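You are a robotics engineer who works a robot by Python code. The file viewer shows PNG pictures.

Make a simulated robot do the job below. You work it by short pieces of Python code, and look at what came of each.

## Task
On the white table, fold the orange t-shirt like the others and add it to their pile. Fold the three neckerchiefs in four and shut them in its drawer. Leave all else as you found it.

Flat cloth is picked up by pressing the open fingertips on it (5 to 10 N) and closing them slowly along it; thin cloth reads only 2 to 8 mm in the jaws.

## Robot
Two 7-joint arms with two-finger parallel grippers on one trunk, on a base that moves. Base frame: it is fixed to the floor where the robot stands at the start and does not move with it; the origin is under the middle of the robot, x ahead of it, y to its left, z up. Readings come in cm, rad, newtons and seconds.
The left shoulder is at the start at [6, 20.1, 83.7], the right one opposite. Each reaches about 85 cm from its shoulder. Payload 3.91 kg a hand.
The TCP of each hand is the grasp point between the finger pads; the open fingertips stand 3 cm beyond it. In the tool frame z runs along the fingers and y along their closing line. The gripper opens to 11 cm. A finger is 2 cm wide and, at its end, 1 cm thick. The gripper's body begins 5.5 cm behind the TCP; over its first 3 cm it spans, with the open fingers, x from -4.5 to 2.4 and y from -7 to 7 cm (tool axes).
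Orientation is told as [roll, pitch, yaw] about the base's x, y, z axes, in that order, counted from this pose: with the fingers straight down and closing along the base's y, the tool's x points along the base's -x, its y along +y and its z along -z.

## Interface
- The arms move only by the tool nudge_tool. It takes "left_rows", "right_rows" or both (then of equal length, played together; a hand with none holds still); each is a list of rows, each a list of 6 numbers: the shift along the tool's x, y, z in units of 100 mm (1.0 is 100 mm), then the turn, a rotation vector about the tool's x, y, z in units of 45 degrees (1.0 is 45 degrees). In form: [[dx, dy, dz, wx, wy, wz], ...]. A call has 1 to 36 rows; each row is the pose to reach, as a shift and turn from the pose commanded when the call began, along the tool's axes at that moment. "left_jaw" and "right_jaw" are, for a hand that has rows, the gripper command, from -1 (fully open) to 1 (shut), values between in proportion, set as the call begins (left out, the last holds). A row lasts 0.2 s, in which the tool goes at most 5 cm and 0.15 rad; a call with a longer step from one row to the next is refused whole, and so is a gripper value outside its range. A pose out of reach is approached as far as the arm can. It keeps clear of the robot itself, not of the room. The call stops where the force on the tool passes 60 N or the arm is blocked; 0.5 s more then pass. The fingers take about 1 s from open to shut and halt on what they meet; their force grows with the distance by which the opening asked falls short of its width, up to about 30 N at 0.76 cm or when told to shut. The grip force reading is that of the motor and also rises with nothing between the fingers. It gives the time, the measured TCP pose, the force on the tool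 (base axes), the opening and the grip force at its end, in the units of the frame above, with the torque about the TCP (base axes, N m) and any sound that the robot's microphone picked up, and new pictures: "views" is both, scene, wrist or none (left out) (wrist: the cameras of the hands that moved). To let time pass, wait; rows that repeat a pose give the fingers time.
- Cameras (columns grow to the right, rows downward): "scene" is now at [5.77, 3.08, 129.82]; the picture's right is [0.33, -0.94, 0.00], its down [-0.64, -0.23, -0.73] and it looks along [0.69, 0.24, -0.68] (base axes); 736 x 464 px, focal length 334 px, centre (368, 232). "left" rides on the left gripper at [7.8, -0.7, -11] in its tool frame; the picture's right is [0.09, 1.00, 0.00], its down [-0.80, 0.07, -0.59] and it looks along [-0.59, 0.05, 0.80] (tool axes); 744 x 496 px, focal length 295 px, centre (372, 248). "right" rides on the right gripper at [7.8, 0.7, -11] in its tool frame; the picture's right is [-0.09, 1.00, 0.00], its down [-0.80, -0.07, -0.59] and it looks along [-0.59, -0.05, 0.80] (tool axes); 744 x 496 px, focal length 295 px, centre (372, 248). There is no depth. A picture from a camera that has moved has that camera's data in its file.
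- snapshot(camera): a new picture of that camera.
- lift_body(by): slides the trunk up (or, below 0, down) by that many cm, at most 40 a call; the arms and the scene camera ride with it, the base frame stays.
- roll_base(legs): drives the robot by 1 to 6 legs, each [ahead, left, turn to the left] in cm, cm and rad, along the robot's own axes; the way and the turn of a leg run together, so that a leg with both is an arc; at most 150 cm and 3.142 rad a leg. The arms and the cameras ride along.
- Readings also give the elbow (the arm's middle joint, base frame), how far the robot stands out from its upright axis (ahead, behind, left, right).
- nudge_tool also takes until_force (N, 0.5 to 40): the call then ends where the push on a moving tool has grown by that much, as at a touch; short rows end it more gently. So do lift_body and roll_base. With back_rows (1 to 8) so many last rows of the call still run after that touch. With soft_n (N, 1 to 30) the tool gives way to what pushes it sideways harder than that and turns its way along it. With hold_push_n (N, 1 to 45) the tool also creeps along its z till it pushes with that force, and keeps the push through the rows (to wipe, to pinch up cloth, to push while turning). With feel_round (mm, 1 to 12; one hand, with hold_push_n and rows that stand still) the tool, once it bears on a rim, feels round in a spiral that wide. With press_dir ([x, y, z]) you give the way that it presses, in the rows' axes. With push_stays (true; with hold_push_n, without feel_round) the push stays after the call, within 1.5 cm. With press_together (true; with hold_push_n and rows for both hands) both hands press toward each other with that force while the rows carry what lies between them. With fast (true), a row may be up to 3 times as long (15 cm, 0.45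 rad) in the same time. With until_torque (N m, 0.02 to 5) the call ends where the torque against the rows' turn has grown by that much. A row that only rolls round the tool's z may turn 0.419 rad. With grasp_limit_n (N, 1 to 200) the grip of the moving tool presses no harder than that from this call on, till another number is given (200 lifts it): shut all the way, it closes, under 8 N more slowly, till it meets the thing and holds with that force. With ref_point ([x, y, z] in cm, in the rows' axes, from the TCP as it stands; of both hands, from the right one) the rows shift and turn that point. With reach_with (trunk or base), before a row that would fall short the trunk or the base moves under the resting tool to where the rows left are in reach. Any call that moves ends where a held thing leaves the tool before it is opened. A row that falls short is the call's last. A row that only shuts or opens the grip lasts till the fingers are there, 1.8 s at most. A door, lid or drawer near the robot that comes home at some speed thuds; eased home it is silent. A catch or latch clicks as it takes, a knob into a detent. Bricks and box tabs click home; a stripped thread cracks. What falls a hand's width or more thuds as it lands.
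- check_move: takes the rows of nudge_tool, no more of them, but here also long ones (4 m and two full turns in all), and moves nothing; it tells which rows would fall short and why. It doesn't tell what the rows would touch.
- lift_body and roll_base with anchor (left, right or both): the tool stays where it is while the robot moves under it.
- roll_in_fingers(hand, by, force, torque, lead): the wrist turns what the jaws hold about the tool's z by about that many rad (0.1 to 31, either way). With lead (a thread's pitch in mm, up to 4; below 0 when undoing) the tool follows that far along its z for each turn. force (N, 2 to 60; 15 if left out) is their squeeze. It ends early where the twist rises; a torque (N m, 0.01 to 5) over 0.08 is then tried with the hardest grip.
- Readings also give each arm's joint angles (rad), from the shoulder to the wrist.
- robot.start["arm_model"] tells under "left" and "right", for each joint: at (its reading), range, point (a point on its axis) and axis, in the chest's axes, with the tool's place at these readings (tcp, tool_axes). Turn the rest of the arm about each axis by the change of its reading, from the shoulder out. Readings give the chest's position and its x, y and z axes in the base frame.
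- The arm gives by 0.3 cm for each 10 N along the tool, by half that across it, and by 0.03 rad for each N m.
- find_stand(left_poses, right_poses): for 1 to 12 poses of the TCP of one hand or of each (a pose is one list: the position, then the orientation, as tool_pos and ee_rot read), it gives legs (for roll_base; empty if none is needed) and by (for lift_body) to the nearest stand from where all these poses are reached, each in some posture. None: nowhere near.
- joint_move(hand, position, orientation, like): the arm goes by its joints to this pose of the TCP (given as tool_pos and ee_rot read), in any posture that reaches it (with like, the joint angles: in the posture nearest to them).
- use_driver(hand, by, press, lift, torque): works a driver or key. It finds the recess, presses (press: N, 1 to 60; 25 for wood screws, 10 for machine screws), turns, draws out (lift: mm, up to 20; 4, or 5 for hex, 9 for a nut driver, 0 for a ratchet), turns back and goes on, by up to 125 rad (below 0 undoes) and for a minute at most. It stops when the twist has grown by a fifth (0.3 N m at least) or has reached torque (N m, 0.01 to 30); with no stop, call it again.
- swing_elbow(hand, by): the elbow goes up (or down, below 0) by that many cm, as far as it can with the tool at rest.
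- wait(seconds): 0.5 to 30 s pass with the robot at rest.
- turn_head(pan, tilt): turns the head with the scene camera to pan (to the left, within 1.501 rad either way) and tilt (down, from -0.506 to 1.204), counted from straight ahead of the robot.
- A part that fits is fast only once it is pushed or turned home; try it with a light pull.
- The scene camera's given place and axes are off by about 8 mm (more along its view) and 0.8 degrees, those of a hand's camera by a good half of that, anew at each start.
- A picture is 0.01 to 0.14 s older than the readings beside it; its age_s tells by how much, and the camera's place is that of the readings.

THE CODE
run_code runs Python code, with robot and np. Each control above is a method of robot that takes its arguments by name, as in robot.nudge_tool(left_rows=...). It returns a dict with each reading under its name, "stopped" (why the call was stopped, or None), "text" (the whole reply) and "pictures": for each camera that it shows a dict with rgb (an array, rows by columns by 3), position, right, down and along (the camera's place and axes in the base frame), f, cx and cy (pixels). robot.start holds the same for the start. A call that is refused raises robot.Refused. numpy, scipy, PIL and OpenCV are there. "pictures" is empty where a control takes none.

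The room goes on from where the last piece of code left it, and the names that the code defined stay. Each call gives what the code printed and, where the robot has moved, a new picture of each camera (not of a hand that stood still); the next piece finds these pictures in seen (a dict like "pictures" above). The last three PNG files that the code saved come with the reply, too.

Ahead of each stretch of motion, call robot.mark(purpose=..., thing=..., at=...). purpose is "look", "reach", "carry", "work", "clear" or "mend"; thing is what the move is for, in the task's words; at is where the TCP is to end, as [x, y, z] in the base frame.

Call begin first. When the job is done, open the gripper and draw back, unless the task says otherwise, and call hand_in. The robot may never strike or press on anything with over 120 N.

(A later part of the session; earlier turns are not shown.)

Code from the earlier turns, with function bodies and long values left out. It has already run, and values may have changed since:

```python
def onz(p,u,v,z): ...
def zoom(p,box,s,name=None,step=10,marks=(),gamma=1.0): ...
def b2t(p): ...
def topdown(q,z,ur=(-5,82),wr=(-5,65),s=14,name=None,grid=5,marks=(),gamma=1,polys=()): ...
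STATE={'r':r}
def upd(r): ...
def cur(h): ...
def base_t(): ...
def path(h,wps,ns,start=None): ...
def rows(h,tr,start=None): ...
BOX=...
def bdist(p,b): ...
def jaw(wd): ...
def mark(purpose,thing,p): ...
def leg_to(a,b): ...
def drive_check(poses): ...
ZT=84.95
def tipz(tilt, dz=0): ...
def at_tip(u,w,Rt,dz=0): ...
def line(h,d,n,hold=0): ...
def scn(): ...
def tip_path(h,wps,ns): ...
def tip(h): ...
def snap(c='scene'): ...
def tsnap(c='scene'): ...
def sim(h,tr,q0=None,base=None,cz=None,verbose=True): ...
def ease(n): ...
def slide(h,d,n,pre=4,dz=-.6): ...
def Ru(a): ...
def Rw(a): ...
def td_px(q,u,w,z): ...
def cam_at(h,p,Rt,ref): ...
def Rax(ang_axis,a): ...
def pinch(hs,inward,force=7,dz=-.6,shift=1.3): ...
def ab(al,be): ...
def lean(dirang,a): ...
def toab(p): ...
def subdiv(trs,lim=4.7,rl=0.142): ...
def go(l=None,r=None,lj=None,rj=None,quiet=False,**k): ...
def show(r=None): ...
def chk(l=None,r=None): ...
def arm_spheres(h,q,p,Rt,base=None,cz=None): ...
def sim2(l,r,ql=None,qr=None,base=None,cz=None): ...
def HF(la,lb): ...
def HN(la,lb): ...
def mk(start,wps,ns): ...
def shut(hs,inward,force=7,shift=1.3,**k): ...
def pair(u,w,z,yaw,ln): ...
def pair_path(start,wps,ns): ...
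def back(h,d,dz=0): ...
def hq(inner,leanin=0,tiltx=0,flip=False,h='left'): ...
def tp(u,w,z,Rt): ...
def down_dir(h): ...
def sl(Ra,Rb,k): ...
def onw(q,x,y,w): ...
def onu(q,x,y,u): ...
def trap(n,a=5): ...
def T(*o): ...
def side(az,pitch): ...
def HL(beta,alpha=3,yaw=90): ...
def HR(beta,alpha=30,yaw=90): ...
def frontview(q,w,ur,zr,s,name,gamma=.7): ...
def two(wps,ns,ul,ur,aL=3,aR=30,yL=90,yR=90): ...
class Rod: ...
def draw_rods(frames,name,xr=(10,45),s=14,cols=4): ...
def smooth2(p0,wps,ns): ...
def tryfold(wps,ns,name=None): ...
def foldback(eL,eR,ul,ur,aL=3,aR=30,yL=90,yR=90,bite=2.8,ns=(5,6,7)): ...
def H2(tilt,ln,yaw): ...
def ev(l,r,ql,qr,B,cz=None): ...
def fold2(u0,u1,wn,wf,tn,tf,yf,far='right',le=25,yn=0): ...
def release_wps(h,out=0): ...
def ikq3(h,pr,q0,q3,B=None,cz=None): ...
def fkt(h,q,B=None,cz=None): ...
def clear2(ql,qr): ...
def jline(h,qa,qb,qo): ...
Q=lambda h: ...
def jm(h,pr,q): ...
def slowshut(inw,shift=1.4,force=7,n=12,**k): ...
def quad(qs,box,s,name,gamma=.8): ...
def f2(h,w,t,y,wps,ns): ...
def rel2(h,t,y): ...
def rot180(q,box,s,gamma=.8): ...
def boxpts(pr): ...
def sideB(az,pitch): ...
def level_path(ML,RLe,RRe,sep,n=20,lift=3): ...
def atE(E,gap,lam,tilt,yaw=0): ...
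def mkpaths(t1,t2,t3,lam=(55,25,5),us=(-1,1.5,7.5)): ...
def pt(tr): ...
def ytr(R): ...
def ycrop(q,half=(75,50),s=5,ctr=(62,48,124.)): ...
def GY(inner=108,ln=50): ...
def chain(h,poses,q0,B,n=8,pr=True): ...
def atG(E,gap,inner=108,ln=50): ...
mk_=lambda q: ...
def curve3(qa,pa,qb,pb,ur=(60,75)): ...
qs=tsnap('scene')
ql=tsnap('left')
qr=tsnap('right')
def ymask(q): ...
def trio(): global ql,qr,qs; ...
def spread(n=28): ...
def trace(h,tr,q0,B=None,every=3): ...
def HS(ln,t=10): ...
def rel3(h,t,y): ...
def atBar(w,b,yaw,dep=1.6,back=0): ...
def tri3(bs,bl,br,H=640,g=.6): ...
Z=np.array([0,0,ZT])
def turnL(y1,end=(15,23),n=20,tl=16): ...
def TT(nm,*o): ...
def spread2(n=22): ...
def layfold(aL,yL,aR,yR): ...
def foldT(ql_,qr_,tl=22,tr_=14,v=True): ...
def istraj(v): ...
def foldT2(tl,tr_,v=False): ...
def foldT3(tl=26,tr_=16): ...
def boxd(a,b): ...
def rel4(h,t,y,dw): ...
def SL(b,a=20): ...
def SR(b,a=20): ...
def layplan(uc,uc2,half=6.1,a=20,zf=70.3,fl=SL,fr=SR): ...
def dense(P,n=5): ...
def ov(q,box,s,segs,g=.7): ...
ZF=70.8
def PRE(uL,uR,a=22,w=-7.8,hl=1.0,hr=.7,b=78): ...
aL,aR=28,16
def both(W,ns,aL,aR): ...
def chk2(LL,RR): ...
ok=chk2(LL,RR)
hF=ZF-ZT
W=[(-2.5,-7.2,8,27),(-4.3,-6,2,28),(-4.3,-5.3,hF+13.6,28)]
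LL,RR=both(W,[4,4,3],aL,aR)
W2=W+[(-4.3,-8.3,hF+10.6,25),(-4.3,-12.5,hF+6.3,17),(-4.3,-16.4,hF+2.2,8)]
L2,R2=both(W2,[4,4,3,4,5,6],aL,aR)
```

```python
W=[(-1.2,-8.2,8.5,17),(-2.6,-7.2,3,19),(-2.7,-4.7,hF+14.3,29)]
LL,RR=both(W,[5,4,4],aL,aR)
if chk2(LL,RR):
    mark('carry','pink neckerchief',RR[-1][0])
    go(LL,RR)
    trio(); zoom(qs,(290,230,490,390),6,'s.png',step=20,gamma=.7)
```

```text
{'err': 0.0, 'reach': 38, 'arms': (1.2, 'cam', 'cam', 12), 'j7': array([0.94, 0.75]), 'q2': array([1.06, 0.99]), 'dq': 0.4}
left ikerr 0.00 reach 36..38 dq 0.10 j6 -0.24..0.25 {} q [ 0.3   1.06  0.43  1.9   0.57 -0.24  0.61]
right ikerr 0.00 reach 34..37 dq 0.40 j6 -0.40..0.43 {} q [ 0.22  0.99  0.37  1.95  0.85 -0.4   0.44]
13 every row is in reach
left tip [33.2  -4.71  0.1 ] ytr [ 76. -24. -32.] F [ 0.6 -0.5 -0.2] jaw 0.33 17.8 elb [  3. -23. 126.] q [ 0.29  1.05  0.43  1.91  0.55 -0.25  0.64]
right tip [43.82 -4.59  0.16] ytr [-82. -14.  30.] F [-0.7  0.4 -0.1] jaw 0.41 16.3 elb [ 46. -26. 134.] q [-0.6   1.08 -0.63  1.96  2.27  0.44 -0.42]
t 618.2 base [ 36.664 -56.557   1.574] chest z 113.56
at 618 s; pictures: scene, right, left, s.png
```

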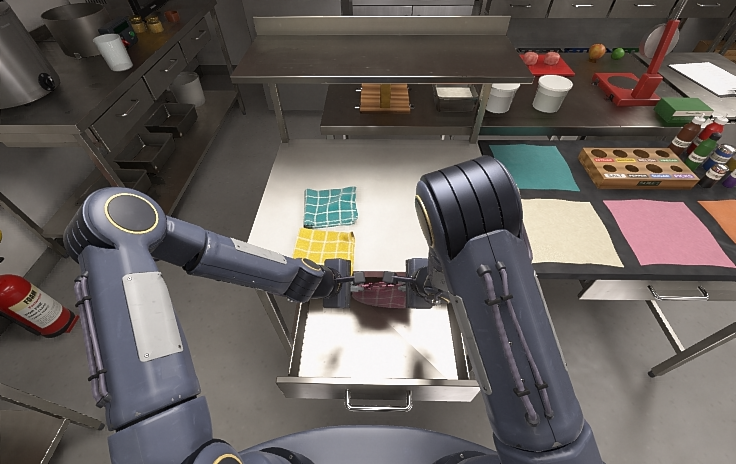

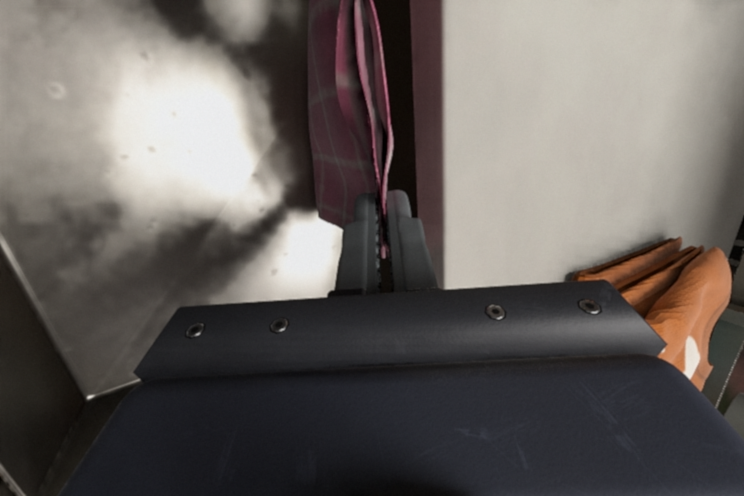

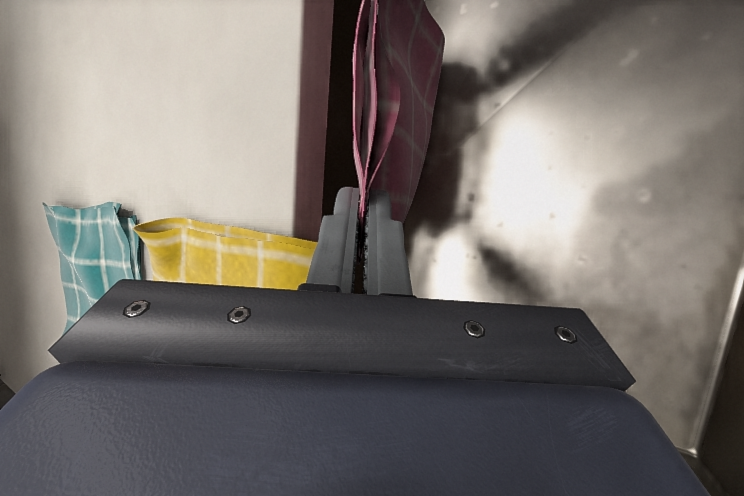

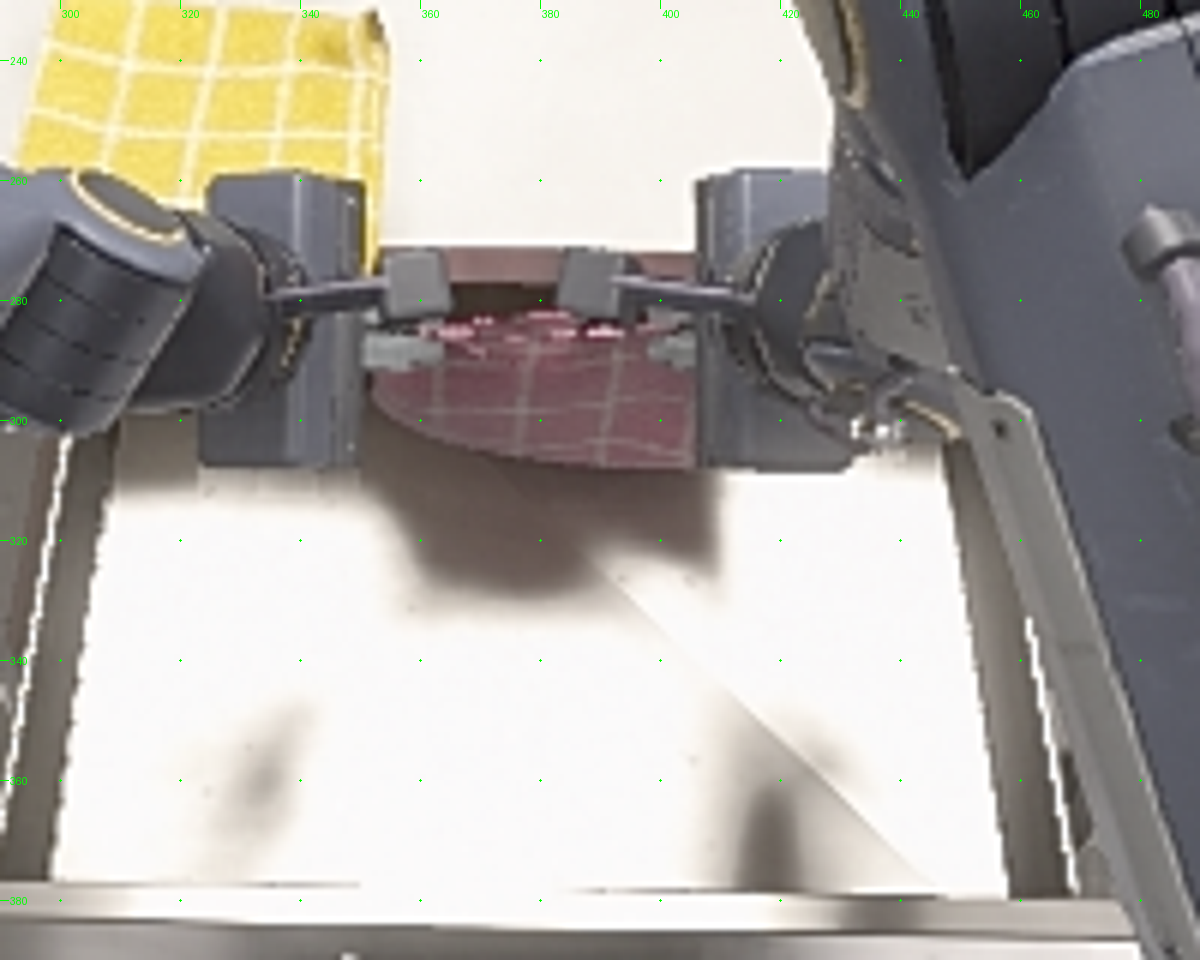

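```python
W=[(0,-4.8,hF+12.6,34),(0,-8.4,hF+10.1,28),(0,-12.8,hF+6.3,18),(0,-16.9,hF+2.4,7)]
LL,RR=both(W,[3,4,5,6],aL,aR); ok=chk2(LL,RR)
print(trace('right',RR,Q('right'),every=3))
print(T((qs,408,308),(qr,319,217),(ql,445,41)))
```

```text
{'err': 0.0, 'reach': 38, 'arms': (1.1, 'cam', 'cam', 0), 'j7': array([0.67, 0.55]), 'q2': array([1.28, 1.28]), 'dq': 0.08}
left ikerr 0.00 reach 36..38 dq 0.06 j6 -0.39..-0.15 {'panel': (1.3, 'body', 17)} q [ 0.29  1.28  0.26  1.92  0.63 -0.15  0.67]
right ikerr 0.00 reach 35..36 dq 0.08 j6 0.35..0.62 {'panel': (1.4, 'body', 17)} q [-0.38  1.28 -0.42  1.95  2.07  0.35 -0.27]
18 every row is in reach
   0 [-0.62  1.13 -0.66  1.95  2.34  0.5  -0.46] [ 45. -26. 133.] 0.0
   3 [-0.65  1.22 -0.7   1.98  2.47  0.6  -0.53] [ 43. -25. 131.] 0.0
   6 [-0.63  1.24 -0.67  2.02  2.44  0.59 -0.52] [ 43. -25. 131.] 0.0
   9 [-0.58  1.25 -0.61  2.02  2.37  0.54 -0.46] [ 44. -24. 130.] 0.0
   12 [-0.52  1.26 -0.55  2.    2.28  0.48 -0.4 ] [ 45. -23. 129.] 0.0
   15 [-0.45  1.28 -0.48  1.98  2.17  0.41 -0.33] [ 47. -22. 128.] 0.0
   17 [-0.38  1.28 -0.42  1.95  2.07  0.35 -0.27] [ 49. -21. 127.] 0.0
(array([-0.384,  1.284, -0.419,  1.953,  2.07 ,  0.345, -0.267]), np.float64(0.08), np.float64(0.0))
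[46.43 -4.84 73.86] [[0.3, -0.5], [-0.3, -0.2], [1.5, 1.2]]
[46.432 -4.838 73.858]
at 619 s; pictures: scene
```

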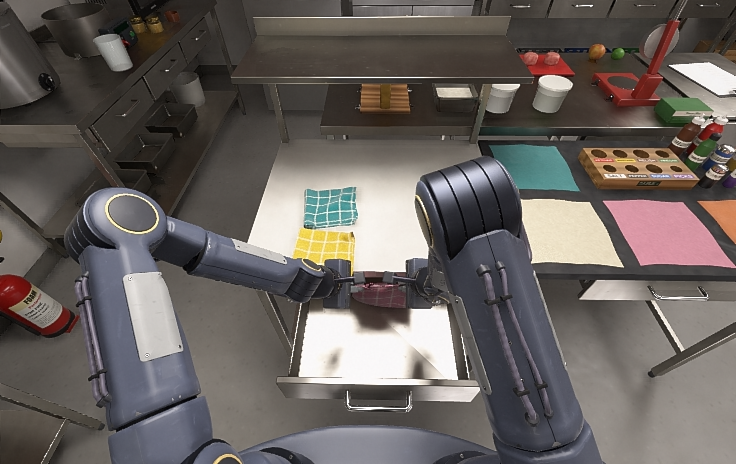

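```python
W=[(0,-4.7,hF+11.9,34),(0,-8.4,hF+9.6,28),(0,-12.8,hF+5.9,18),(0,-16.8,hF+2.4,7)]
LL,RR=both(W,[3,4,5,6],aL,aR)
mark('carry','pink neckerchief',RR[-1][0])
go(LL,RR)
trio(); zoom(qs,(290,260,490,420),6,'s.png',step=20,gamma=1)
```

```text
left tip [ 33.19 -16.79 -11.75] ytr [ 86. -28.  -8.] F [ 0.5 -0.2  1.3] jaw 0.33 18.6 elb [  4. -20. 119.] q [ 0.3   1.28  0.27  1.92  0.61 -0.16  0.68]
right tip [ 43.82 -16.73 -11.76] ytr [-88. -16.   7.] F [0.1 0.2 0.1] jaw 0.41 16.5 elb [ 48. -21. 127.] q [-0.39  1.29 -0.43  1.96  2.07  0.36 -0.26]
t 622.7 base [ 36.664 -56.557   1.574] chest z 113.64
at 623 s; pictures: scene, right, left, s.png
```

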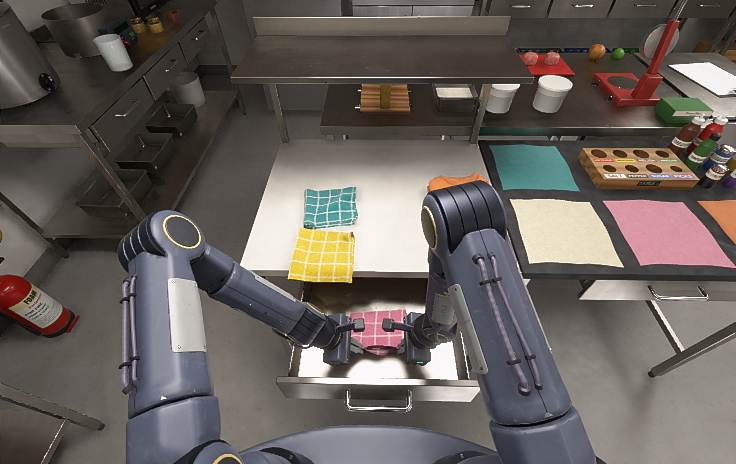

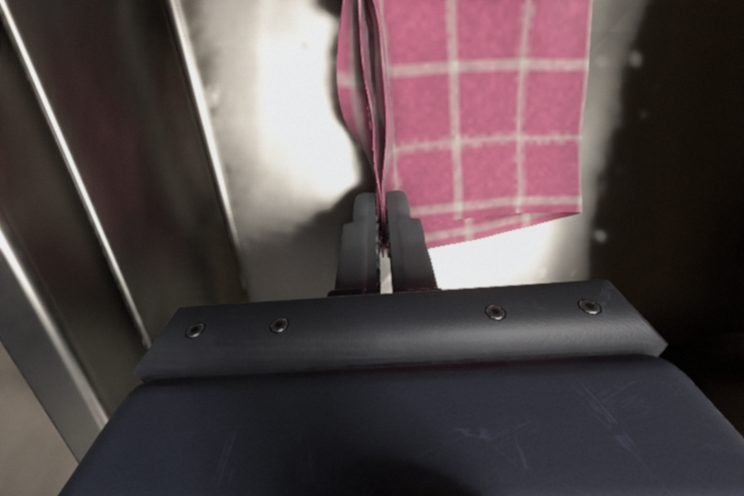

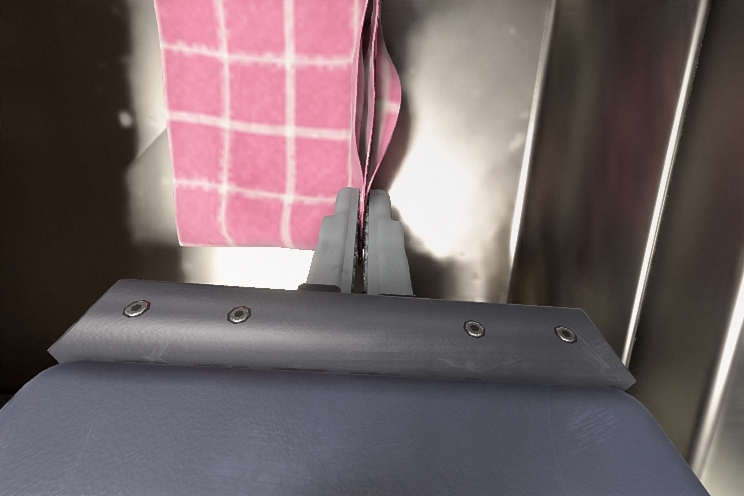

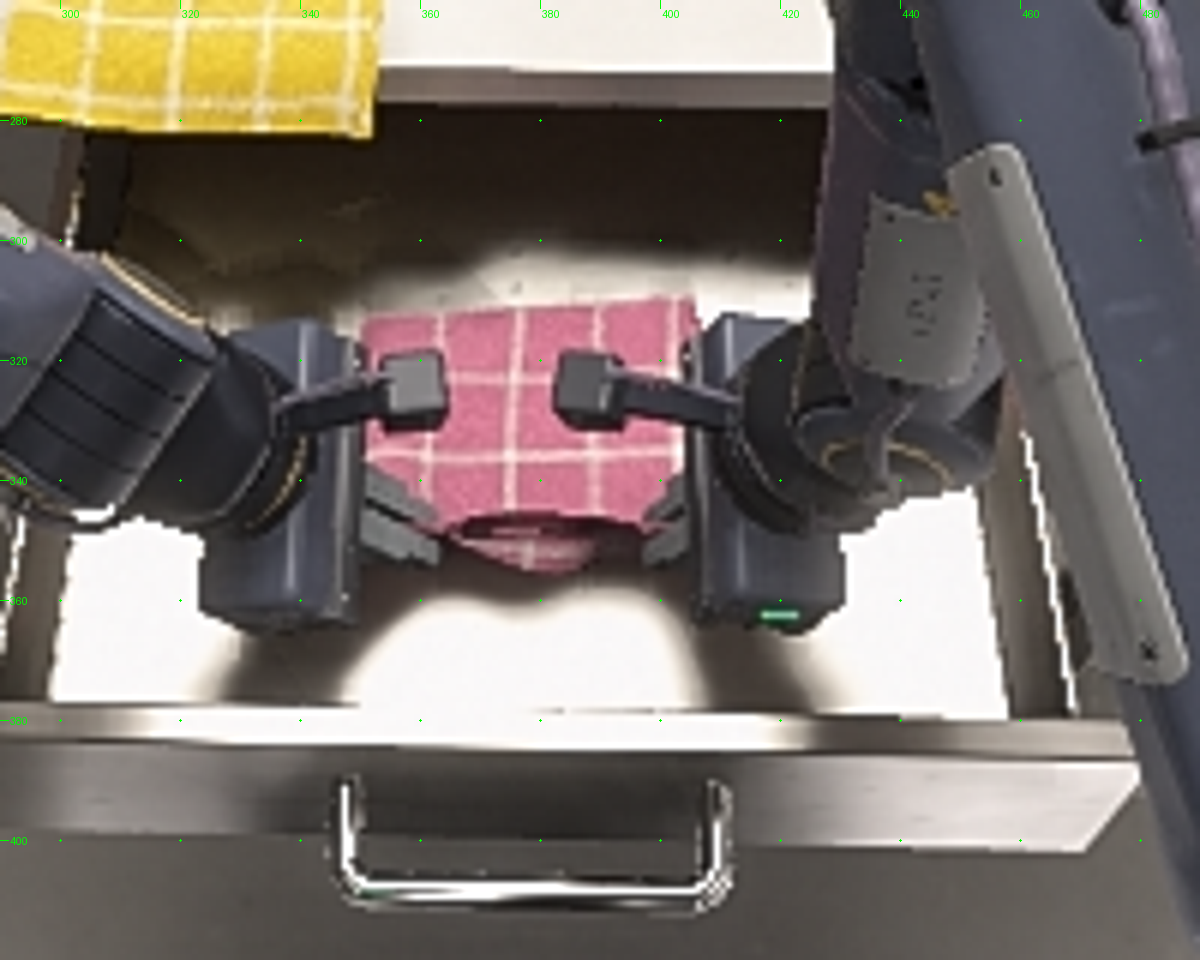

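```python
print(T((qs,405.5,309.5),(qr,582,211)), T((qs,351,312.5),(ql,180,245)))
W=[(0,-17.5,hF+2.4,4),(0,-18.8,hF+2.7,0),(0,-18.7,hF+6,0),(-1.5,-15,hF+12.5,16)]
LL,RR=both(W,[2,3,3,4],aL,aR)
if chk2(LL,RR):
    mark('clear','pink neckerchief',RR[-1][0])
    go(LL,RR,lj=jaw(3.4),rj=jaw(3.4))
    trio(); zoom(qs,(290,260,490,420),6,'s.png',step=20,gamma=1)
```

```text
[45.7  -4.53 72.29] [[-0.3, -0.2], [-1.4, 1.4]]
[30.11 -5.61 71.96] [[-0.1, 0.1], [-0.3, -0.5]]
[45.7   -4.528 72.285] [30.109 -5.608 71.96 ]
{'err': 0.0, 'reach': 38, 'arms': (1.1, 'cam', 'cam', 1), 'j7': array([0.77, 0.41]), 'q2': array([1.28, 1.27]), 'dq': 0.44}
left ikerr 0.00 reach 32..38 dq 0.10 j6 -0.20..0.06 {'panel': (0.6, 'body', 5)} q [ 0.31  0.99  0.36  2.11  0.63 -0.2   0.68]
right ikerr 0.00 reach 32..37 dq 0.44 j6 0.10..0.34 {'panel': (0.7, 'body', 4)} q [-0.6   1.03 -0.51  2.13  2.17  0.34 -0.31]
12 every row is in reach
left tip [ 31.72 -15.05  -1.68] ytr [ 82. -27. -18.] F [-0.2 -0.5 -0.1] jaw 3.44 0.1 elb [  2. -24. 128.] q [ 0.3   0.98  0.36  2.12  0.62 -0.2   0.7 ]
right tip [ 42.28 -15.08  -1.65] ytr [-86. -16.  17.] F [-0.3  0.1  0.5] jaw 3.4 0.0 elb [ 47. -27. 136.] q [-0.63  1.03 -0.54  2.14  2.14  0.37 -0.26]
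t 626.4 base [ 36.664 -56.557   1.574] chest z 113.51
at 626 s; pictures: scene, right, left, s.png
```

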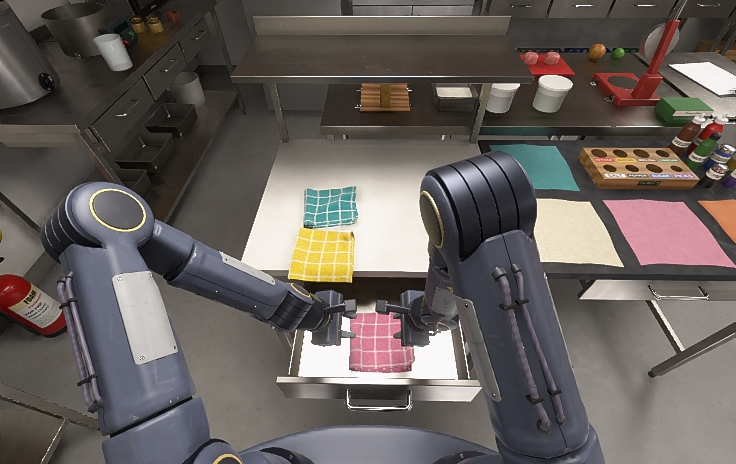

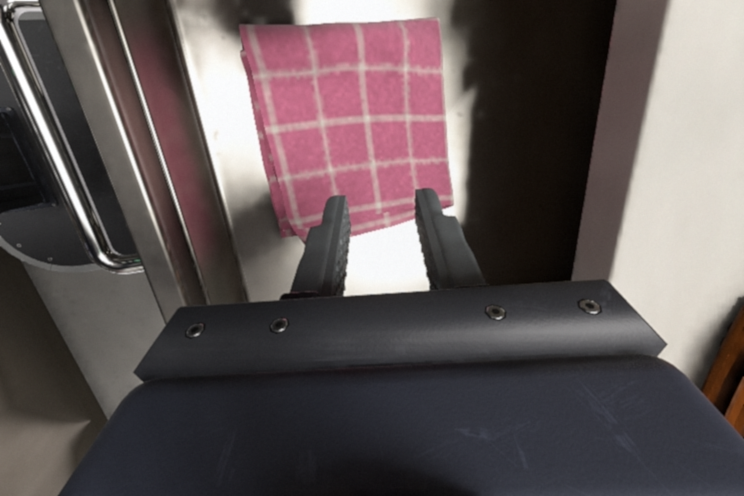

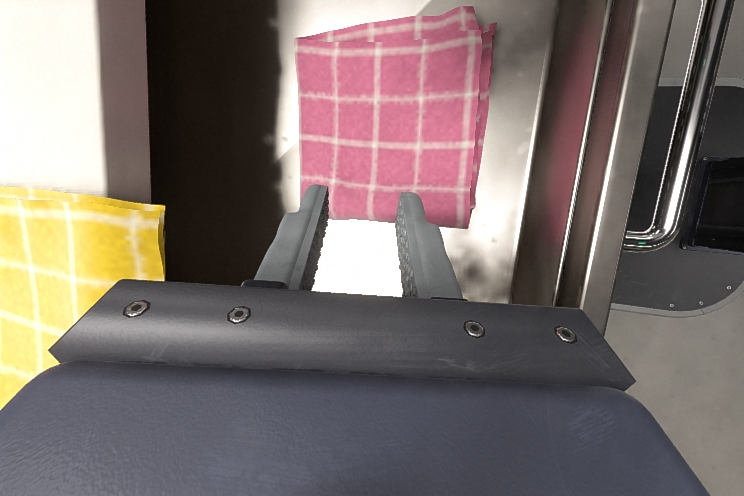

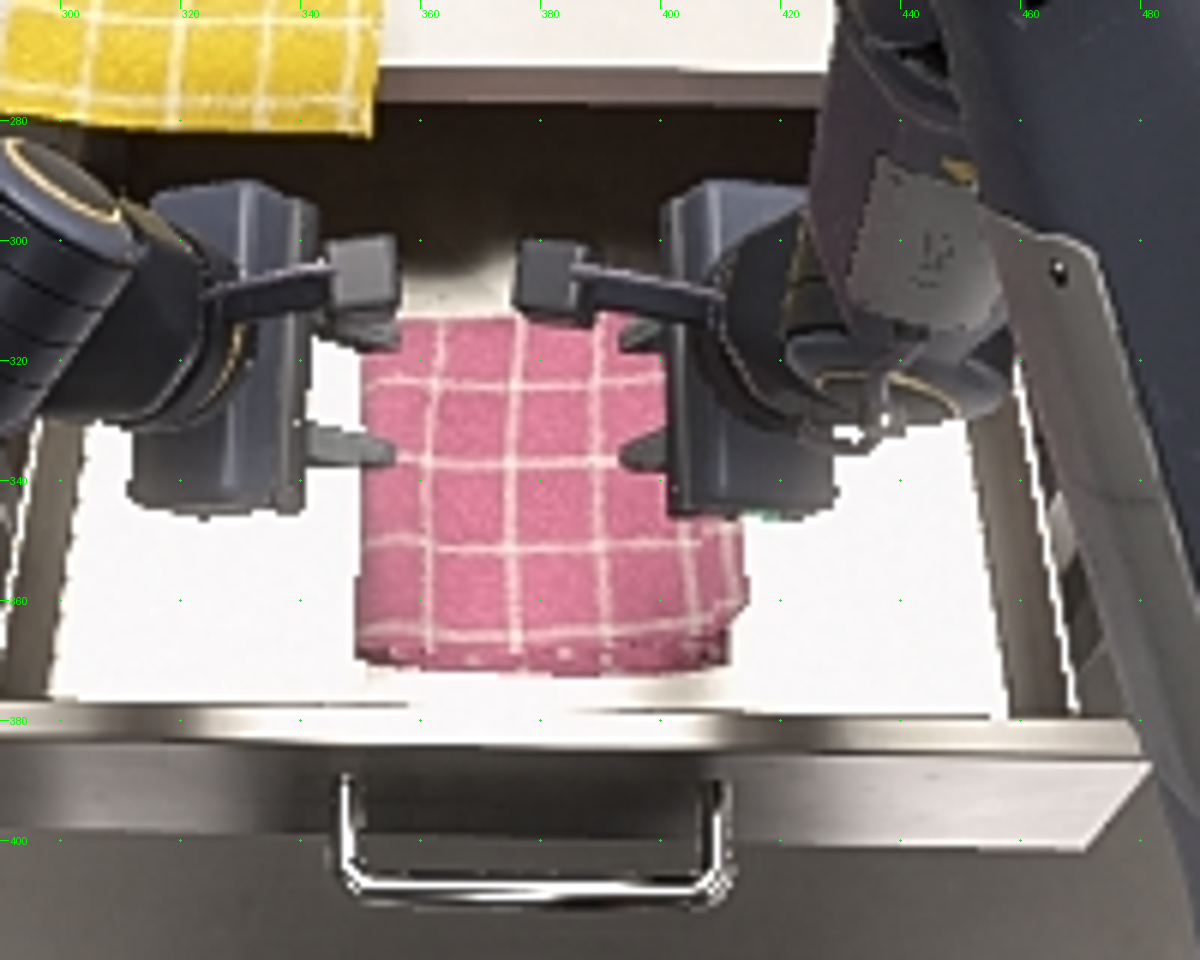

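```python
T((qs,411.5,370.5),(qr,280,236),(ql,497,23))
T((qr,453,207),(ql,296,38))
T((qs,349.5,369.5),(qr,240,25),(ql,469,228))
T((qr,439,19),(qs,350.5,314))
T((qs,373.7,337),(qr,367,118),(ql,378,143))
T((qs,361,365.5),(qr,258,77),(ql,468,188))
# wall top from the earlier right-hand picture geometry: scene wall-top line at several heights
for z in(79.5,80,80.5,81): print(z,onz(qs,288.3,376,z).round(1),onz(qs,469,379,z).round(1),onz(qs,298.3,376,71.4).round(1),onz(qs,458,378.5,71.4).round(1))
topdown(qs,72,(14,62),(-28,4),24,'t.png',grid=2)
```

```text
[ 46.38 -21.47  71.7 ] [[-0.1, -0.2], [1.1, 1.3], [1.4, 1.7]]
[45.95 -4.55 71.91] [[0.7, -0.0], [0.8, 0.2]]
[ 30.48 -21.35  71.41] [[-0.2, -0.3], [0.2, 2.3], [0.5, 0.8]]
[29.93 -5.51 70.85] [[-0.7, 0.2], [0.0, -0.2]]
[ 37.02 -12.81  72.07] [[1.2, -0.5], [-1.3, -2.0], [0.1, 2.1]]
[ 33.73 -20.72  72.35] [[0.9, 0.1], [-0.2, -1.8], [-0.2, 1.4]]
79.5 [ 17.1 -25.8  79.5] [ 58.5 -25.9  79.5] [ 17.6 -23.2  71.4] [ 58.  -23.2  71.4]
80 [ 17.2 -26.   80. ] [ 58.4 -26.   80. ] [ 17.6 -23.2  71.4] [ 58.  -23.2  71.4]
80.5 [ 17.3 -26.2  80.5] [ 58.2 -26.2  80.5] [ 17.6 -23.2  71.4] [ 58.  -23.2  71.4]
81 [ 17.4 -26.3  81. ] [ 58.1 -26.3  81. ] [ 17.6 -23.2  71.4] [ 58.  -23.2  71.4]
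at 626 s; pictures: t.png
```

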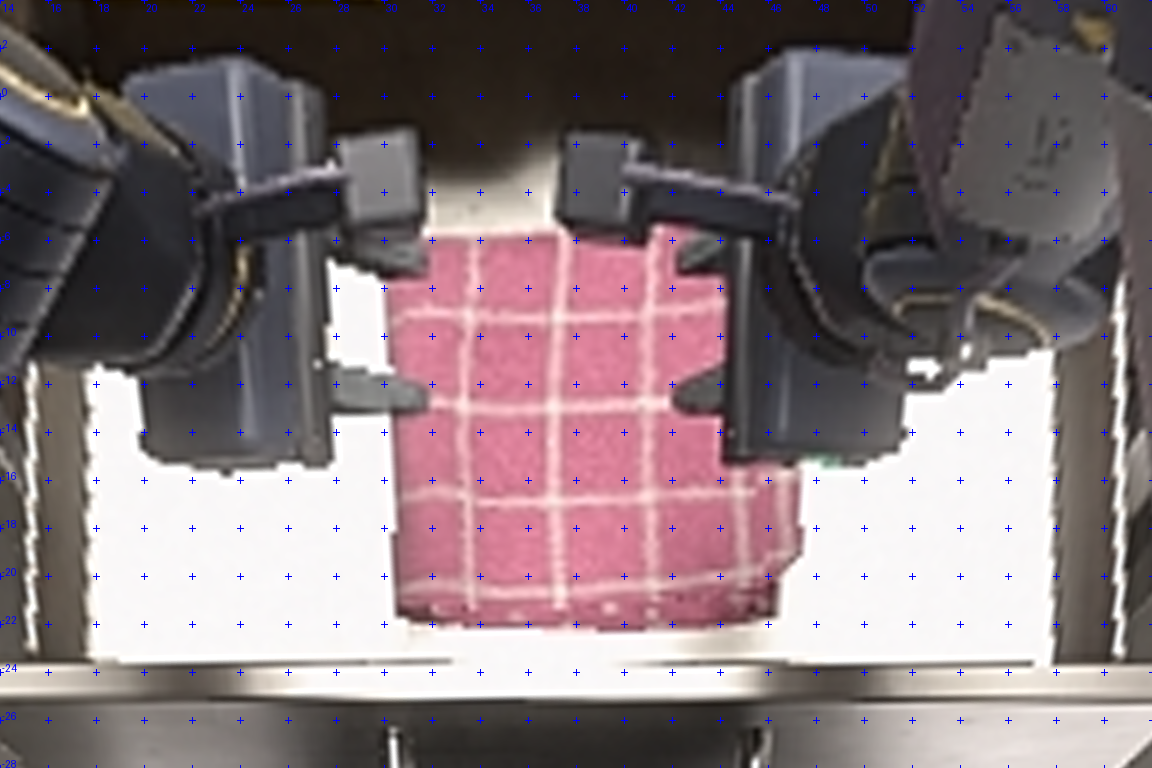

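```python
ZF=71.3; hF=ZF-ZT
BOX.update(wallL=([16.9,-27,69.5],[17.6,10,81.2]),wallR=([58.0,-27,69.5],[58.7,10,81.2]),floor=([17,-27,69],[58,10,71.4]))
aL,aR=33,11
pl=(15.2,-7.6,1.0,SL(74,aL)); pr=(28.9,-7.6,.4,SR(77,aR))
Rl0=cur('left')[1]; Rr0=cur('right')[1]
LL=tip_path('left',[(27.5,-12.5,2.5,sl(Rl0,pl[3],.3)),(18,-9,3.6,sl(Rl0,pl[3],.8)),pl],[4,6,4])
RR=tip_path('right',[(39.5,-12.5,2.0,sl(Rr0,pr[3],.3)),(31.5,-9,2.6,sl(Rr0,pr[3],.8)),pr],[4,6,4])
chk2(LL,RR); print(trace('right',RR,Q('right'),every=3)); print(trace('left',LL,Q('left'),every=3))
PR=RR[-1]
for q3 in(.2,.4):
    qR,e,el=ikq3('right',PR,[.2,1.5,.3,2.05,-.3,-1.5,.8],q3); print(qR.round(2),e,el)
    jline('right',Q('right'),qR,trace('left',LL,Q('left'),every=0)[0])
    for k in np.linspace(0,1,7):
        p,R_=fkt('right',Q('right')+(qR-Q('right'))*k); print('  ',(p+R_@[0,0,3]-Z).round(1),R_[:,2].round(2))
```

```text
{'err': 17.05, 'reach': 36, 'arms': (-6.5, 'sh', 'el', 6), 'j7': array([0.69, 0.79]), 'q2': array([1.69, 2.03]), 'dq': 0.42}
left ikerr 0.00 reach 28..36 dq 0.13 j6 -0.42..0.04 {} q [ 1.62  1.69  1.07  1.98 -0.81  0.04  0.31]
right ikerr 17.05 reach 29..35 dq 0.42 j6 0.42..0.87 {'panel': (3.4, 'flange', 13)} q [-2.2   2.03 -1.04  2.    2.83  0.42  0.79]
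14 right hand would fall short: row 7, 8, 9, 10, 11, 12, 13, 14 (row 7: the arm would meet the other arm; short by 1.3 cm and 0.07 rad; the last pose is in reach with the trunk moved by -5.0 cm; with reach_with the robot looks for a place from which the rows are in reach)
   0 [-0.74  1.06 -0.62  2.16  2.29  0.44 -0.34] [ 44. -29. 136.] 0.0
   3 [-1.01  1.21 -0.77  2.23  2.69  0.64 -0.48] [ 36. -34. 134.] 0.0
   6 [-1.58  1.92 -1.1   2.19  2.83  0.87  0.28] [ 23. -51. 113.] 0.07
   9 [-1.9   2.03 -1.08  2.09  2.83  0.64  0.5 ] [ 25. -61. 109.] 6.11
   12 [-2.12  2.03 -1.06  2.02  2.83  0.48  0.7 ] [ 27. -66. 108.] 14.06
   13 [-2.2   2.03 -1.04  2.    2.83  0.42  0.79] [ 29. -69. 108.] 17.05
(array([-2.202,  2.029, -1.036,  2.002,  2.832,  0.421,  0.793]), np.float64(0.42), np.float64(17.05))
   0 [ 0.38  0.96  0.42  2.15  0.55 -0.25  0.69] [  0. -25. 128.] 0.0
   3 [ 0.66  0.96  0.6   2.24  0.27 -0.38  0.65] [ -6. -29. 126.] 0.0
   6 [ 1.03  1.08  0.74  2.23 -0.12 -0.4   0.56] [-13. -35. 120.] 0.0
   9 [ 1.36  1.3   0.9   2.16 -0.5  -0.26  0.46] [-17. -44. 111.] 0.0
   12 [ 1.56  1.56  1.02  2.03 -0.74 -0.06  0.37] [-15. -50. 102.] 0.0
   13 [ 1.62  1.69  1.07  1.98 -0.81  0.04  0.31] [-14. -52.  98.] 0.0
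(array([ 1.617,  1.686,  1.073,  1.979, -0.813,  0.039,  0.314]), np.float64(0.13), np.float64(0.0))
[-0.36  1.59  0.2   1.87  0.29 -1.65  1.15] 9.369229579580756e-05 [ 45. -19. 117.]
right lowest tip -9.4 arms 4.4 {'panel': (0.3, 'bo'), 'floor': (3.5, 'fi')} dq [ 0.28  0.55  0.74 -0.27 -1.85 -2.02  1.41]
   [ 42.3 -15.3  -1.5] [-0.28  0.27 -0.92]
   [ 45.9 -19.6  -6.3] [-0.02  0.1  -0.99]
   [ 48.8 -19.5  -8.6] [ 0.22  0.15 -0.96]
   [ 48.3 -15.8  -9.4] [ 0.31  0.36 -0.88]
   [ 43.6 -11.3  -8.6] [ 0.21  0.63 -0.74]
   [36.1 -8.2 -5.5] [ 0.    0.85 -0.53]
   [28.9 -7.6  0.4] [-0.19  0.96 -0.22]
[-0.11  1.66  0.4   1.87  0.08 -1.7   0.88] 0.000252099414504929 [ 52. -17. 112.]
right lowest tip -12.1 arms 4.4 {'panel': (-1.5, 'bo'), 'wallR': (5.8, 'bo'), 'floor': (0.8, 'fi')} dq [ 0.52  0.63  0.94 -0.27 -2.06 -2.07  1.14]
   [ 42.3 -15.3  -1.5] [-0.28  0.27 -0.92]
   [ 45.9 -20.7  -7.1] [-0.03  0.07 -1.  ]
   [ 48.4 -21.2 -10.3] [ 0.18  0.1  -0.98]
   [ 47.  -17.9 -11.9] [ 0.23  0.31 -0.92]
   [ 41.3 -13.4 -11.5] [ 0.1   0.58 -0.81]
   [33.9 -9.7 -7.4] [-0.09  0.81 -0.57]
   [28.9 -7.6  0.4] [-0.19  0.96 -0.22]
at 626 s; pictures: scene
```

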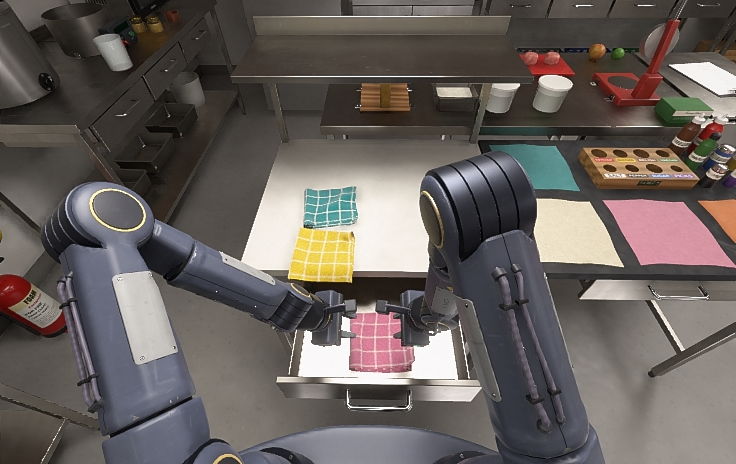

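```python
qLend=trace('left',LL,Q('left'),every=0)[0]
for tg in((37,-11,5,45),(34,-10,7,55),(32,-9,8,60),(36,-12,3,35)):
    PRm=tp(tg[0],tg[1],ZT+tg[2],SR(tg[3],aR))
    for q3 in(.15,.35):
        qR,e,el=ikq3('right',PRm,[-.1,1.1,.3,2.05,.6,-.9,.7],q3); 
        pts=np.array([ (lambda p,R_:p+R_@[0,0,3]-Z)(*fkt('right',Q('right')+(qR-Q('right'))*k)) for k in np.linspace(0,1,11)])
        print(tg,q3,qR.round(2),round(e,2),'u max %.1f w min %.1f z min %.1f'%(pts[:,0].max(),pts[:,1].min(),pts[:,2].min()),end=' '); jline('right',Q('right'),qR,qLend)
```

```text
(37, -11, 5, 45) 0.15 [-0.33  0.98  0.15  2.23  0.57 -0.89  1.16] 0.0 u max 45.7 w min -21.5 z min -4.0 right lowest tip -4.0 arms 15.3 {'panel': (3.3, 'fi')} dq [ 0.31 -0.05  0.69  0.09 -1.57 -1.25  1.42]
(37, -11, 5, 45) 0.35 [-0.14  1.02  0.35  2.23  0.61 -0.98  0.98] 0.0 u max 45.2 w min -22.8 z min -4.9 right lowest tip -4.9 arms 15.0 {'panel': (2.1, 'fi')} dq [ 0.5  -0.01  0.89  0.09 -1.53 -1.35  1.24]
(34, -10, 7, 55) 0.15 [-0.43  1.06  0.15  2.2   0.57 -1.09  1.21] 0.0 u max 46.2 w min -21.2 z min -4.3 right lowest tip -4.3 arms 12.6 {'panel': (3.6, 'fi')} dq [ 0.2   0.02  0.69  0.06 -1.57 -1.46  1.47]
(34, -10, 7, 55) 0.35 [-0.24  1.1   0.35  2.2   0.56 -1.2   1.03] 0.0 u max 45.8 w min -22.4 z min -5.3 right lowest tip -5.3 arms 12.4 {'panel': (2.3, 'fi')} dq [ 0.39  0.07  0.89  0.06 -1.58 -1.56  1.3 ]
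(32, -9, 8, 60) 0.15 [-0.49  1.1   0.15  2.15  0.58 -1.18  1.21] 0.0 u max 45.9 w min -20.7 z min -4.4 right lowest tip -4.4 arms 11.0 {'panel': (4.1, 'fi')} dq [ 0.15  0.07  0.69  0.01 -1.56 -1.54  1.47]
(32, -9, 8, 60) 0.35 [-0.29  1.15  0.35  2.15  0.55 -1.28  1.04] 0.0 u max 45.6 w min -21.9 z min -5.4 right lowest tip -5.4 arms 10.7 {'panel': (2.9, 'fi')} dq [ 0.34  0.11  0.89  0.01 -1.59 -1.65  1.3 ]
(36, -12, 3, 35) 0.15 [-0.33  0.97  0.15  2.15  0.74 -0.67  1.04] 0.0 u max 43.0 w min -20.7 z min -3.7 right lowest tip -3.7 arms 14.4 {'panel': (4.1, 'fi')} dq [ 0.3  -0.06  0.69  0.01 -1.4  -1.03  1.31]
(36, -12, 3, 35) 0.35 [-0.15  1.01  0.35  2.15  0.8  -0.79  0.86] 0.0 u max 42.7 w min -22.0 z min -4.6 right lowest tip -4.6 arms 14.1 {'panel': (2.9, 'fi')} dq [ 0.48 -0.02  0.89  0.01 -1.34 -1.15  1.12]
at 626 s; pictures: none, as the robot has not moved
```

```python
RR=tip_path('right',[(42,-12.5,2.5,SR(16,14)),(40.5,-9,7,SR(16,8))],[5,9])
chk2(LL,RR); qRm=trace('right',RR,Q('right'),every=4)[0]
PR=tp(pr[0],pr[1],ZT+pr[2],pr[3])
for q3 in(.15,.3):
    qR,e,el=ikq3('right',PR,[-.3,1.5,.3,2.05,.3,-1.5,1],q3); print(qR.round(2),e,el)
    jline('right',qRm,qR,qLend)
    print([ (lambda p,R_:(p+R_@[0,0,3]-Z).round(1).tolist())(*fkt('right',qRm+(qR-qRm)*k)) for k in np.linspace(0,1,7)])
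    uL,uR=17.2,28.4
    W=[(0,-1,.3,77),(0,-1,2.5,74),(0,-1.8,8,56),(1,-3.2,13,38),(8,-8,12,22),(16,-7.2,4,19),(19,-4.7,hF+14.3,29),(19,-4.7,hF+12.6,34),(19,-8.4,hF+10.3,28),(19,-12.8,hF+6.6,18),(19,-16.8,hF+3.1,7)]
    Ls=mk(LL[-1],[(uL+du,w,z,SL(b,aL)) for du,w,z,b in W],[5]*len(W)); Rs=mk(PR,[(uR+du,w,z,SR(b,aR)) for du,w,z,b in W],[5]*len(W))
    print(ev(Ls,Rs,qLend,qR,base_t())[0]); sim('left',Ls,qLend); sim('right',Rs,qR)
trace('left',Ls,qLend,every=5); trace('right',Rs,qR,every=5)
```

```text
{'err': 0.0, 'reach': 38, 'arms': (2.0, 'cam', 'cam', 0), 'j7': array([0.69, 0.34]), 'q2': array([1.69, 0.99]), 'dq': 0.18}
left ikerr 0.00 reach 28..36 dq 0.13 j6 -0.42..0.04 {} q [ 1.62  1.69  1.07  1.98 -0.81  0.04  0.31]
right ikerr 0.00 reach 32..38 dq 0.18 j6 -0.48..0.30 {} q [-0.17  0.78  0.21  1.91  2.06 -0.48 -0.34]
14 every row is in reach
   0 [-0.6   0.99 -0.5   2.12  2.07  0.3  -0.21] [ 48. -27. 136.] 0.0
   4 [-0.3   0.82 -0.1   2.07  1.78 -0.08 -0.05] [ 58. -27. 138.] 0.0
   8 [-0.16  0.78  0.13  2.    1.96 -0.32 -0.26] [ 61. -27. 137.] 0.0
   12 [-0.16  0.78  0.2   1.93  2.05 -0.46 -0.34] [ 61. -27. 137.] 0.0
   13 [-0.17  0.78  0.21  1.91  2.06 -0.48 -0.34] [ 61. -27. 137.] 0.0
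[-0.42  1.58  0.15  1.87  0.34 -1.63  1.21] 0.00011816997491538112 [ 44. -20. 118.]
right lowest tip -0.7 arms 4.4 {'top': (3.9, 'fi'), 'panel': (3.5, 'fl')} dq [-0.25  0.79 -0.06 -0.04 -1.72 -1.14  1.56]
[[40.5, -9.0, 7.0], [43.1, -9.7, 2.8], [44.7, -8.6, 0.4], [44.0, -6.5, -0.6], [40.7, -4.9, -0.7], [35.2, -5.0, -0.3], [28.9, -7.6, 0.4]]
{'err': 0.0, 'reach': 43, 'arms': (1.8, 'cam', 'cam', 4), 'j7': array([1.39, 1.2 ]), 'q2': array([1.79, 1.56]), 'dq': 0.21}
left ikerr 0.00 reach 35..41 dq 0.12 j6 -0.32..0.30 {'panel': (1.6, 'body', 54), 'wallL': (2.8, 'body', 4)} q [ 0.24  1.29  0.25  1.9  -0.04 -0.1   1.38]
right ikerr 0.00 reach 34..43 dq 0.21 j6 -1.57..-0.27 {'panel': (1.7, 'body', 54)} q [ 0.13  1.14  0.1   1.99  1.09 -0.27  0.36]
[-0.24  1.62  0.3   1.87  0.19 -1.68  1.02] 5.040601610831415e-05 [ 49. -18. 115.]
right lowest tip -1.7 arms 4.4 {'top': (3.8, 'fi'), 'panel': (3.5, 'fl')} dq [-0.06  0.83  0.09 -0.04 -1.87 -1.2   1.36]
[[40.5, -9.0, 7.0], [43.3, -9.6, 2.5], [44.8, -8.3, -0.1], [43.8, -6.3, -1.4], [40.2, -4.7, -1.7], [34.8, -5.0, -1.1], [28.9, -7.6, 0.4]]
{'err': 0.0, 'reach': 43, 'arms': (1.8, 'cam', 'cam', 4), 'j7': array([1.39, 1.01]), 'q2': array([1.79, 1.6 ]), 'dq': 0.14}
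left ikerr 0.00 reach 35..41 dq 0.12 j6 -0.32..0.30 {'panel': (1.6, 'body', 54), 'wallL': (2.8, 'body', 4)} q [ 0.24  1.29  0.25  1.9  -0.04 -0.1   1.38]
right ikerr 0.00 reach 34..43 dq 0.14 j6 -1.62..-0.48 {'panel': (1.7, 'body', 54)} q [ 0.35  1.19  0.35  1.99  1.2  -0.48  0.1 ]
   0 [ 1.56  1.71  1.08  1.93 -0.81  0.03  0.31] [-13. -50.  98.] 0.0
   5 [ 1.43  1.77  1.13  1.8  -0.82  0.03  0.31] [-12. -46.  96.] 0.0
   10 [ 1.31  1.51  1.04  1.88 -0.65 -0.1   0.46] [-15. -42. 104.] 0.0
   15 [ 1.08  0.99  0.91  1.97 -0.25 -0.04  0.75] [-13. -38. 122.] 0.0
   20 [ 0.81  0.68  0.72  1.93 -0.04  0.25  1.02] [ -7. -36. 133.] 0.0
   25 [ 0.42  0.65  0.47  1.98 -0.    0.27  1.32] [ -1. -32. 136.] 0.0
   30 [ 0.2   0.93  0.33  1.9  -0.03  0.03  1.38] [  4. -24. 131.] 0.0
   35 [ 0.2   1.07  0.33  1.87 -0.09 -0.2   1.33] [  5. -22. 127.] 0.0
   40 [ 0.23  1.13  0.33  1.89 -0.14 -0.3   1.3 ] [  5. -21. 125.] 0.0
   45 [ 0.23  1.16  0.31  1.94 -0.11 -0.29  1.32] [  5. -21. 124.] 0.0
   50 [ 0.23  1.23  0.28  1.94 -0.07 -0.2   1.35] [  6. -20. 122.] 0.0
   54 [ 0.24  1.29  0.25  1.9  -0.04 -0.1   1.38] [  6. -19. 120.] 0.0
   0 [-0.23  1.6   0.29  1.82  0.18 -1.62  1.01] [ 49. -18. 115.] 0.0
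   5 [-0.21  1.57  0.29  1.71  0.18 -1.46  0.99] [ 50. -18. 116.] 0.0
   10 [-0.2   1.44  0.35  1.79  0.29 -1.35  0.93] [ 52. -18. 120.] 0.0
   15 [-0.18  1.14  0.52  1.86  0.77 -1.    0.66] [ 56. -20. 129.] 0.0
   20 [-0.13  0.94  0.6   1.8   1.4  -0.79  0.19] [ 60. -24. 134.] 0.0
   25 [ 0.11  0.82  0.67  1.92  1.73 -0.73 -0.14] [ 67. -26. 134.] 0.0
   30 [ 0.27  0.91  0.53  1.95  1.48 -0.54 -0.11] [ 71. -25. 131.] 0.0
   35 [ 0.38  1.01  0.53  1.98  0.93 -0.57  0.24] [ 73. -24. 127.] 0.0
   40 [ 0.44  1.09  0.56  2.    0.74 -0.65  0.34] [ 74. -24. 124.] 0.0
   45 [ 0.44  1.11  0.52  2.05  0.81 -0.64  0.33] [ 74. -23. 123.] 0.0
   50 [ 0.4   1.15  0.43  2.04  0.98 -0.57  0.25] [ 73. -22. 122.] 0.0
   54 [ 0.35  1.19  0.35  1.99  1.2  -0.48  0.1 ] [ 71. -21. 122.] 0.0
at 626 s; pictures: scene
```

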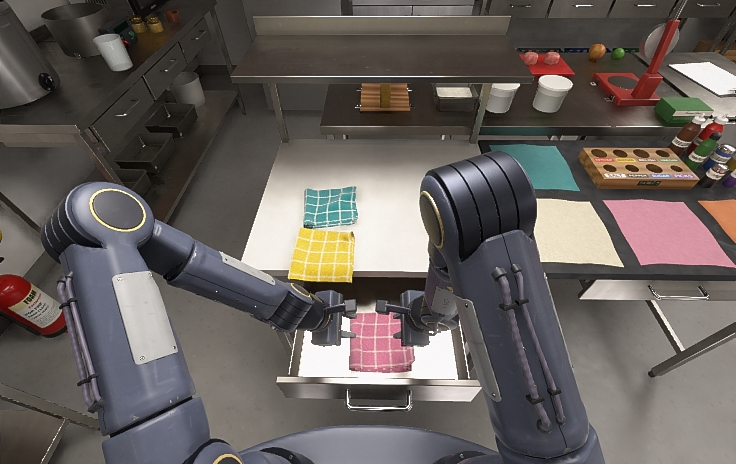

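```python
LL=tip_path('left',[(29,-13,2.0,sl(Rl0,pl[3],.15)),(24,-11,4.2,sl(Rl0,pl[3],.42)),(17.5,-8.8,3.6,sl(Rl0,pl[3],.82)),pl],[4,4,6,4])
RR=tip_path('right',[(41.5,-12.5,2.5,SR(15,10)),(38.5,-10,5.5,SR(22,6)),(31.5,-8.4,3.5,SR(58,9)),pr],[4,4,6,4])
ok=chk2(LL,RR); print(trace('right',RR,Q('right'),every=2))
```

```text
{'err': 0.0, 'reach': 39, 'arms': (1.2, 'cam', 'cam', 0), 'j7': array([0.7 , 1.46]), 'q2': array([1.68, 1.56]), 'dq': 0.68}
left ikerr 0.00 reach 28..36 dq 0.10 j6 -0.35..0.04 {} q [ 1.61  1.68  1.07  1.98 -0.74  0.04  0.25]
right ikerr 0.00 reach 32..39 dq 0.68 j6 -1.51..0.25 {'panel': (3.4, 'flange', 17)} q [-0.67  1.56 -0.06  1.87  0.52 -1.51  1.46]
18 every row is in reach
   0 [-0.6   0.98 -0.48  2.11  2.05  0.25 -0.18] [ 48. -28. 137.] 0.0
   2 [-0.41  0.86 -0.19  2.06  1.86 -0.06 -0.06] [ 55. -27. 138.] 0.0
   4 [-0.36  0.82 -0.06  2.02  1.88 -0.23 -0.09] [ 56. -27. 138.] 0.0
   6 [-0.46  0.82 -0.09  1.99  1.86 -0.28 -0.01] [ 54. -28. 139.] 0.0
   8 [-0.7   0.89 -0.3   2.03  1.23 -0.21  0.75] [ 48. -31. 139.] 0.0
   10 [-0.55  0.97 -0.03  2.08  0.83 -0.63  1.09] [ 50. -27. 137.] 0.0
   12 [-0.58  1.13  0.02  2.07  0.66 -0.96  1.27] [ 46. -25. 133.] 0.0
   14 [-0.62  1.3   0.    2.02  0.58 -1.22  1.37] [ 42. -24. 128.] 0.0
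   16 [-0.65  1.48 -0.03  1.93  0.53 -1.42  1.43] [ 39. -24. 124.] 0.0
   17 [-0.67  1.56 -0.06  1.87  0.52 -1.51  1.46] [ 37. -24. 121.] 0.0
(array([-0.666,  1.565, -0.057,  1.867,  0.52 , -1.514,  1.457]), np.float64(0.68), np.float64(0.0))
at 626 s; pictures: scene
```

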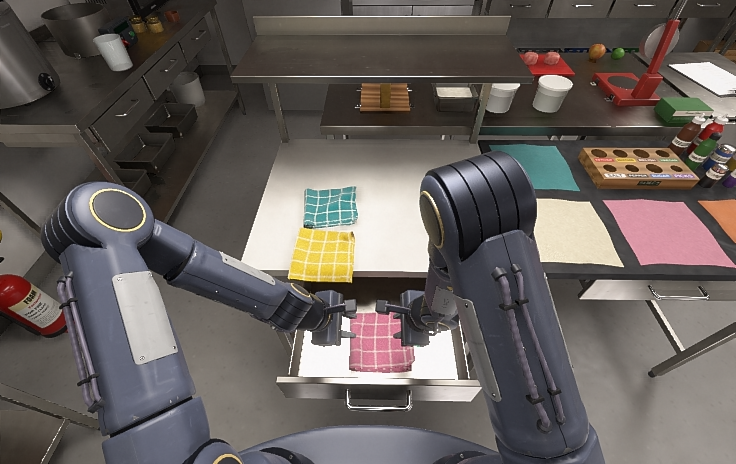

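```python
best=None
for a1,a2,a3 in((8,-2,3),(6,-6,0),(6,-10,-3),(8,-6,2)):
    LL=tip_path('left',[(27.5,-13,2.5,sl(Rl0,pl[3],.15)),(21.5,-11,4.4,sl(Rl0,pl[3],.42)),(16.5,-8.8,3.6,sl(Rl0,pl[3],.82)),pl],[4,4,7,4])
    RR=tip_path('right',[(41.8,-12.5,2.5,SR(15,a1)),(39,-10,5,SR(24,a2)),(32,-8.4,3.5,SR(58,a3)),pr],[4,4,7,4])
    e,a,b=ev(LL,RR,Q('left'),Q('right'),base_t()); print(a1,a2,a3,e,b.round(2)); sim('left',LL)
```

```text
8 -2 3 {'err': 0.0, 'reach': 39, 'arms': (1.5, 'cam', 'cam', 0), 'j7': array([0.69, 1.67]), 'q2': array([1.68, 1.6 ]), 'dq': 0.41} [-0.9   1.6  -0.25  1.87  0.66 -1.37  1.67]
left ikerr 0.00 reach 29..36 dq 0.12 j6 -0.27..0.03 {} q [ 1.61  1.68  1.07  1.98 -0.64  0.03  0.15]
6 -6 0 {'err': 0.0, 'reach': 39, 'arms': (1.4, 'cam', 'cam', 0), 'j7': array([0.69, 1.78]), 'q2': array([1.68, 1.64]), 'dq': 0.34} [-1.02  1.64 -0.35  1.87  0.72 -1.29  1.78]
left ikerr 0.00 reach 29..36 dq 0.12 j6 -0.27..0.03 {} q [ 1.61  1.68  1.07  1.98 -0.64  0.03  0.15]
6 -10 -3 {'err': 0.0, 'reach': 39, 'arms': (1.4, 'cam', 'cam', 0), 'j7': array([0.69, 1.85]), 'q2': array([1.68, 1.67]), 'dq': 0.29} [-1.1   1.67 -0.41  1.87  0.76 -1.22  1.85]
left ikerr 0.00 reach 29..36 dq 0.12 j6 -0.27..0.03 {} q [ 1.61  1.68  1.07  1.98 -0.64  0.03  0.15]
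8 -6 2 {'err': 0.0, 'reach': 39, 'arms': (1.5, 'cam', 'cam', 0), 'j7': array([0.69, 1.73]), 'q2': array([1.68, 1.62]), 'dq': 0.34} [-0.96  1.62 -0.3   1.87  0.7  -1.33  1.73]
left ikerr 0.00 reach 29..36 dq 0.12 j6 -0.27..0.03 {} q [ 1.61  1.68  1.07  1.98 -0.64  0.03  0.15]
at 626 s; pictures: none, as the robot has not moved
```

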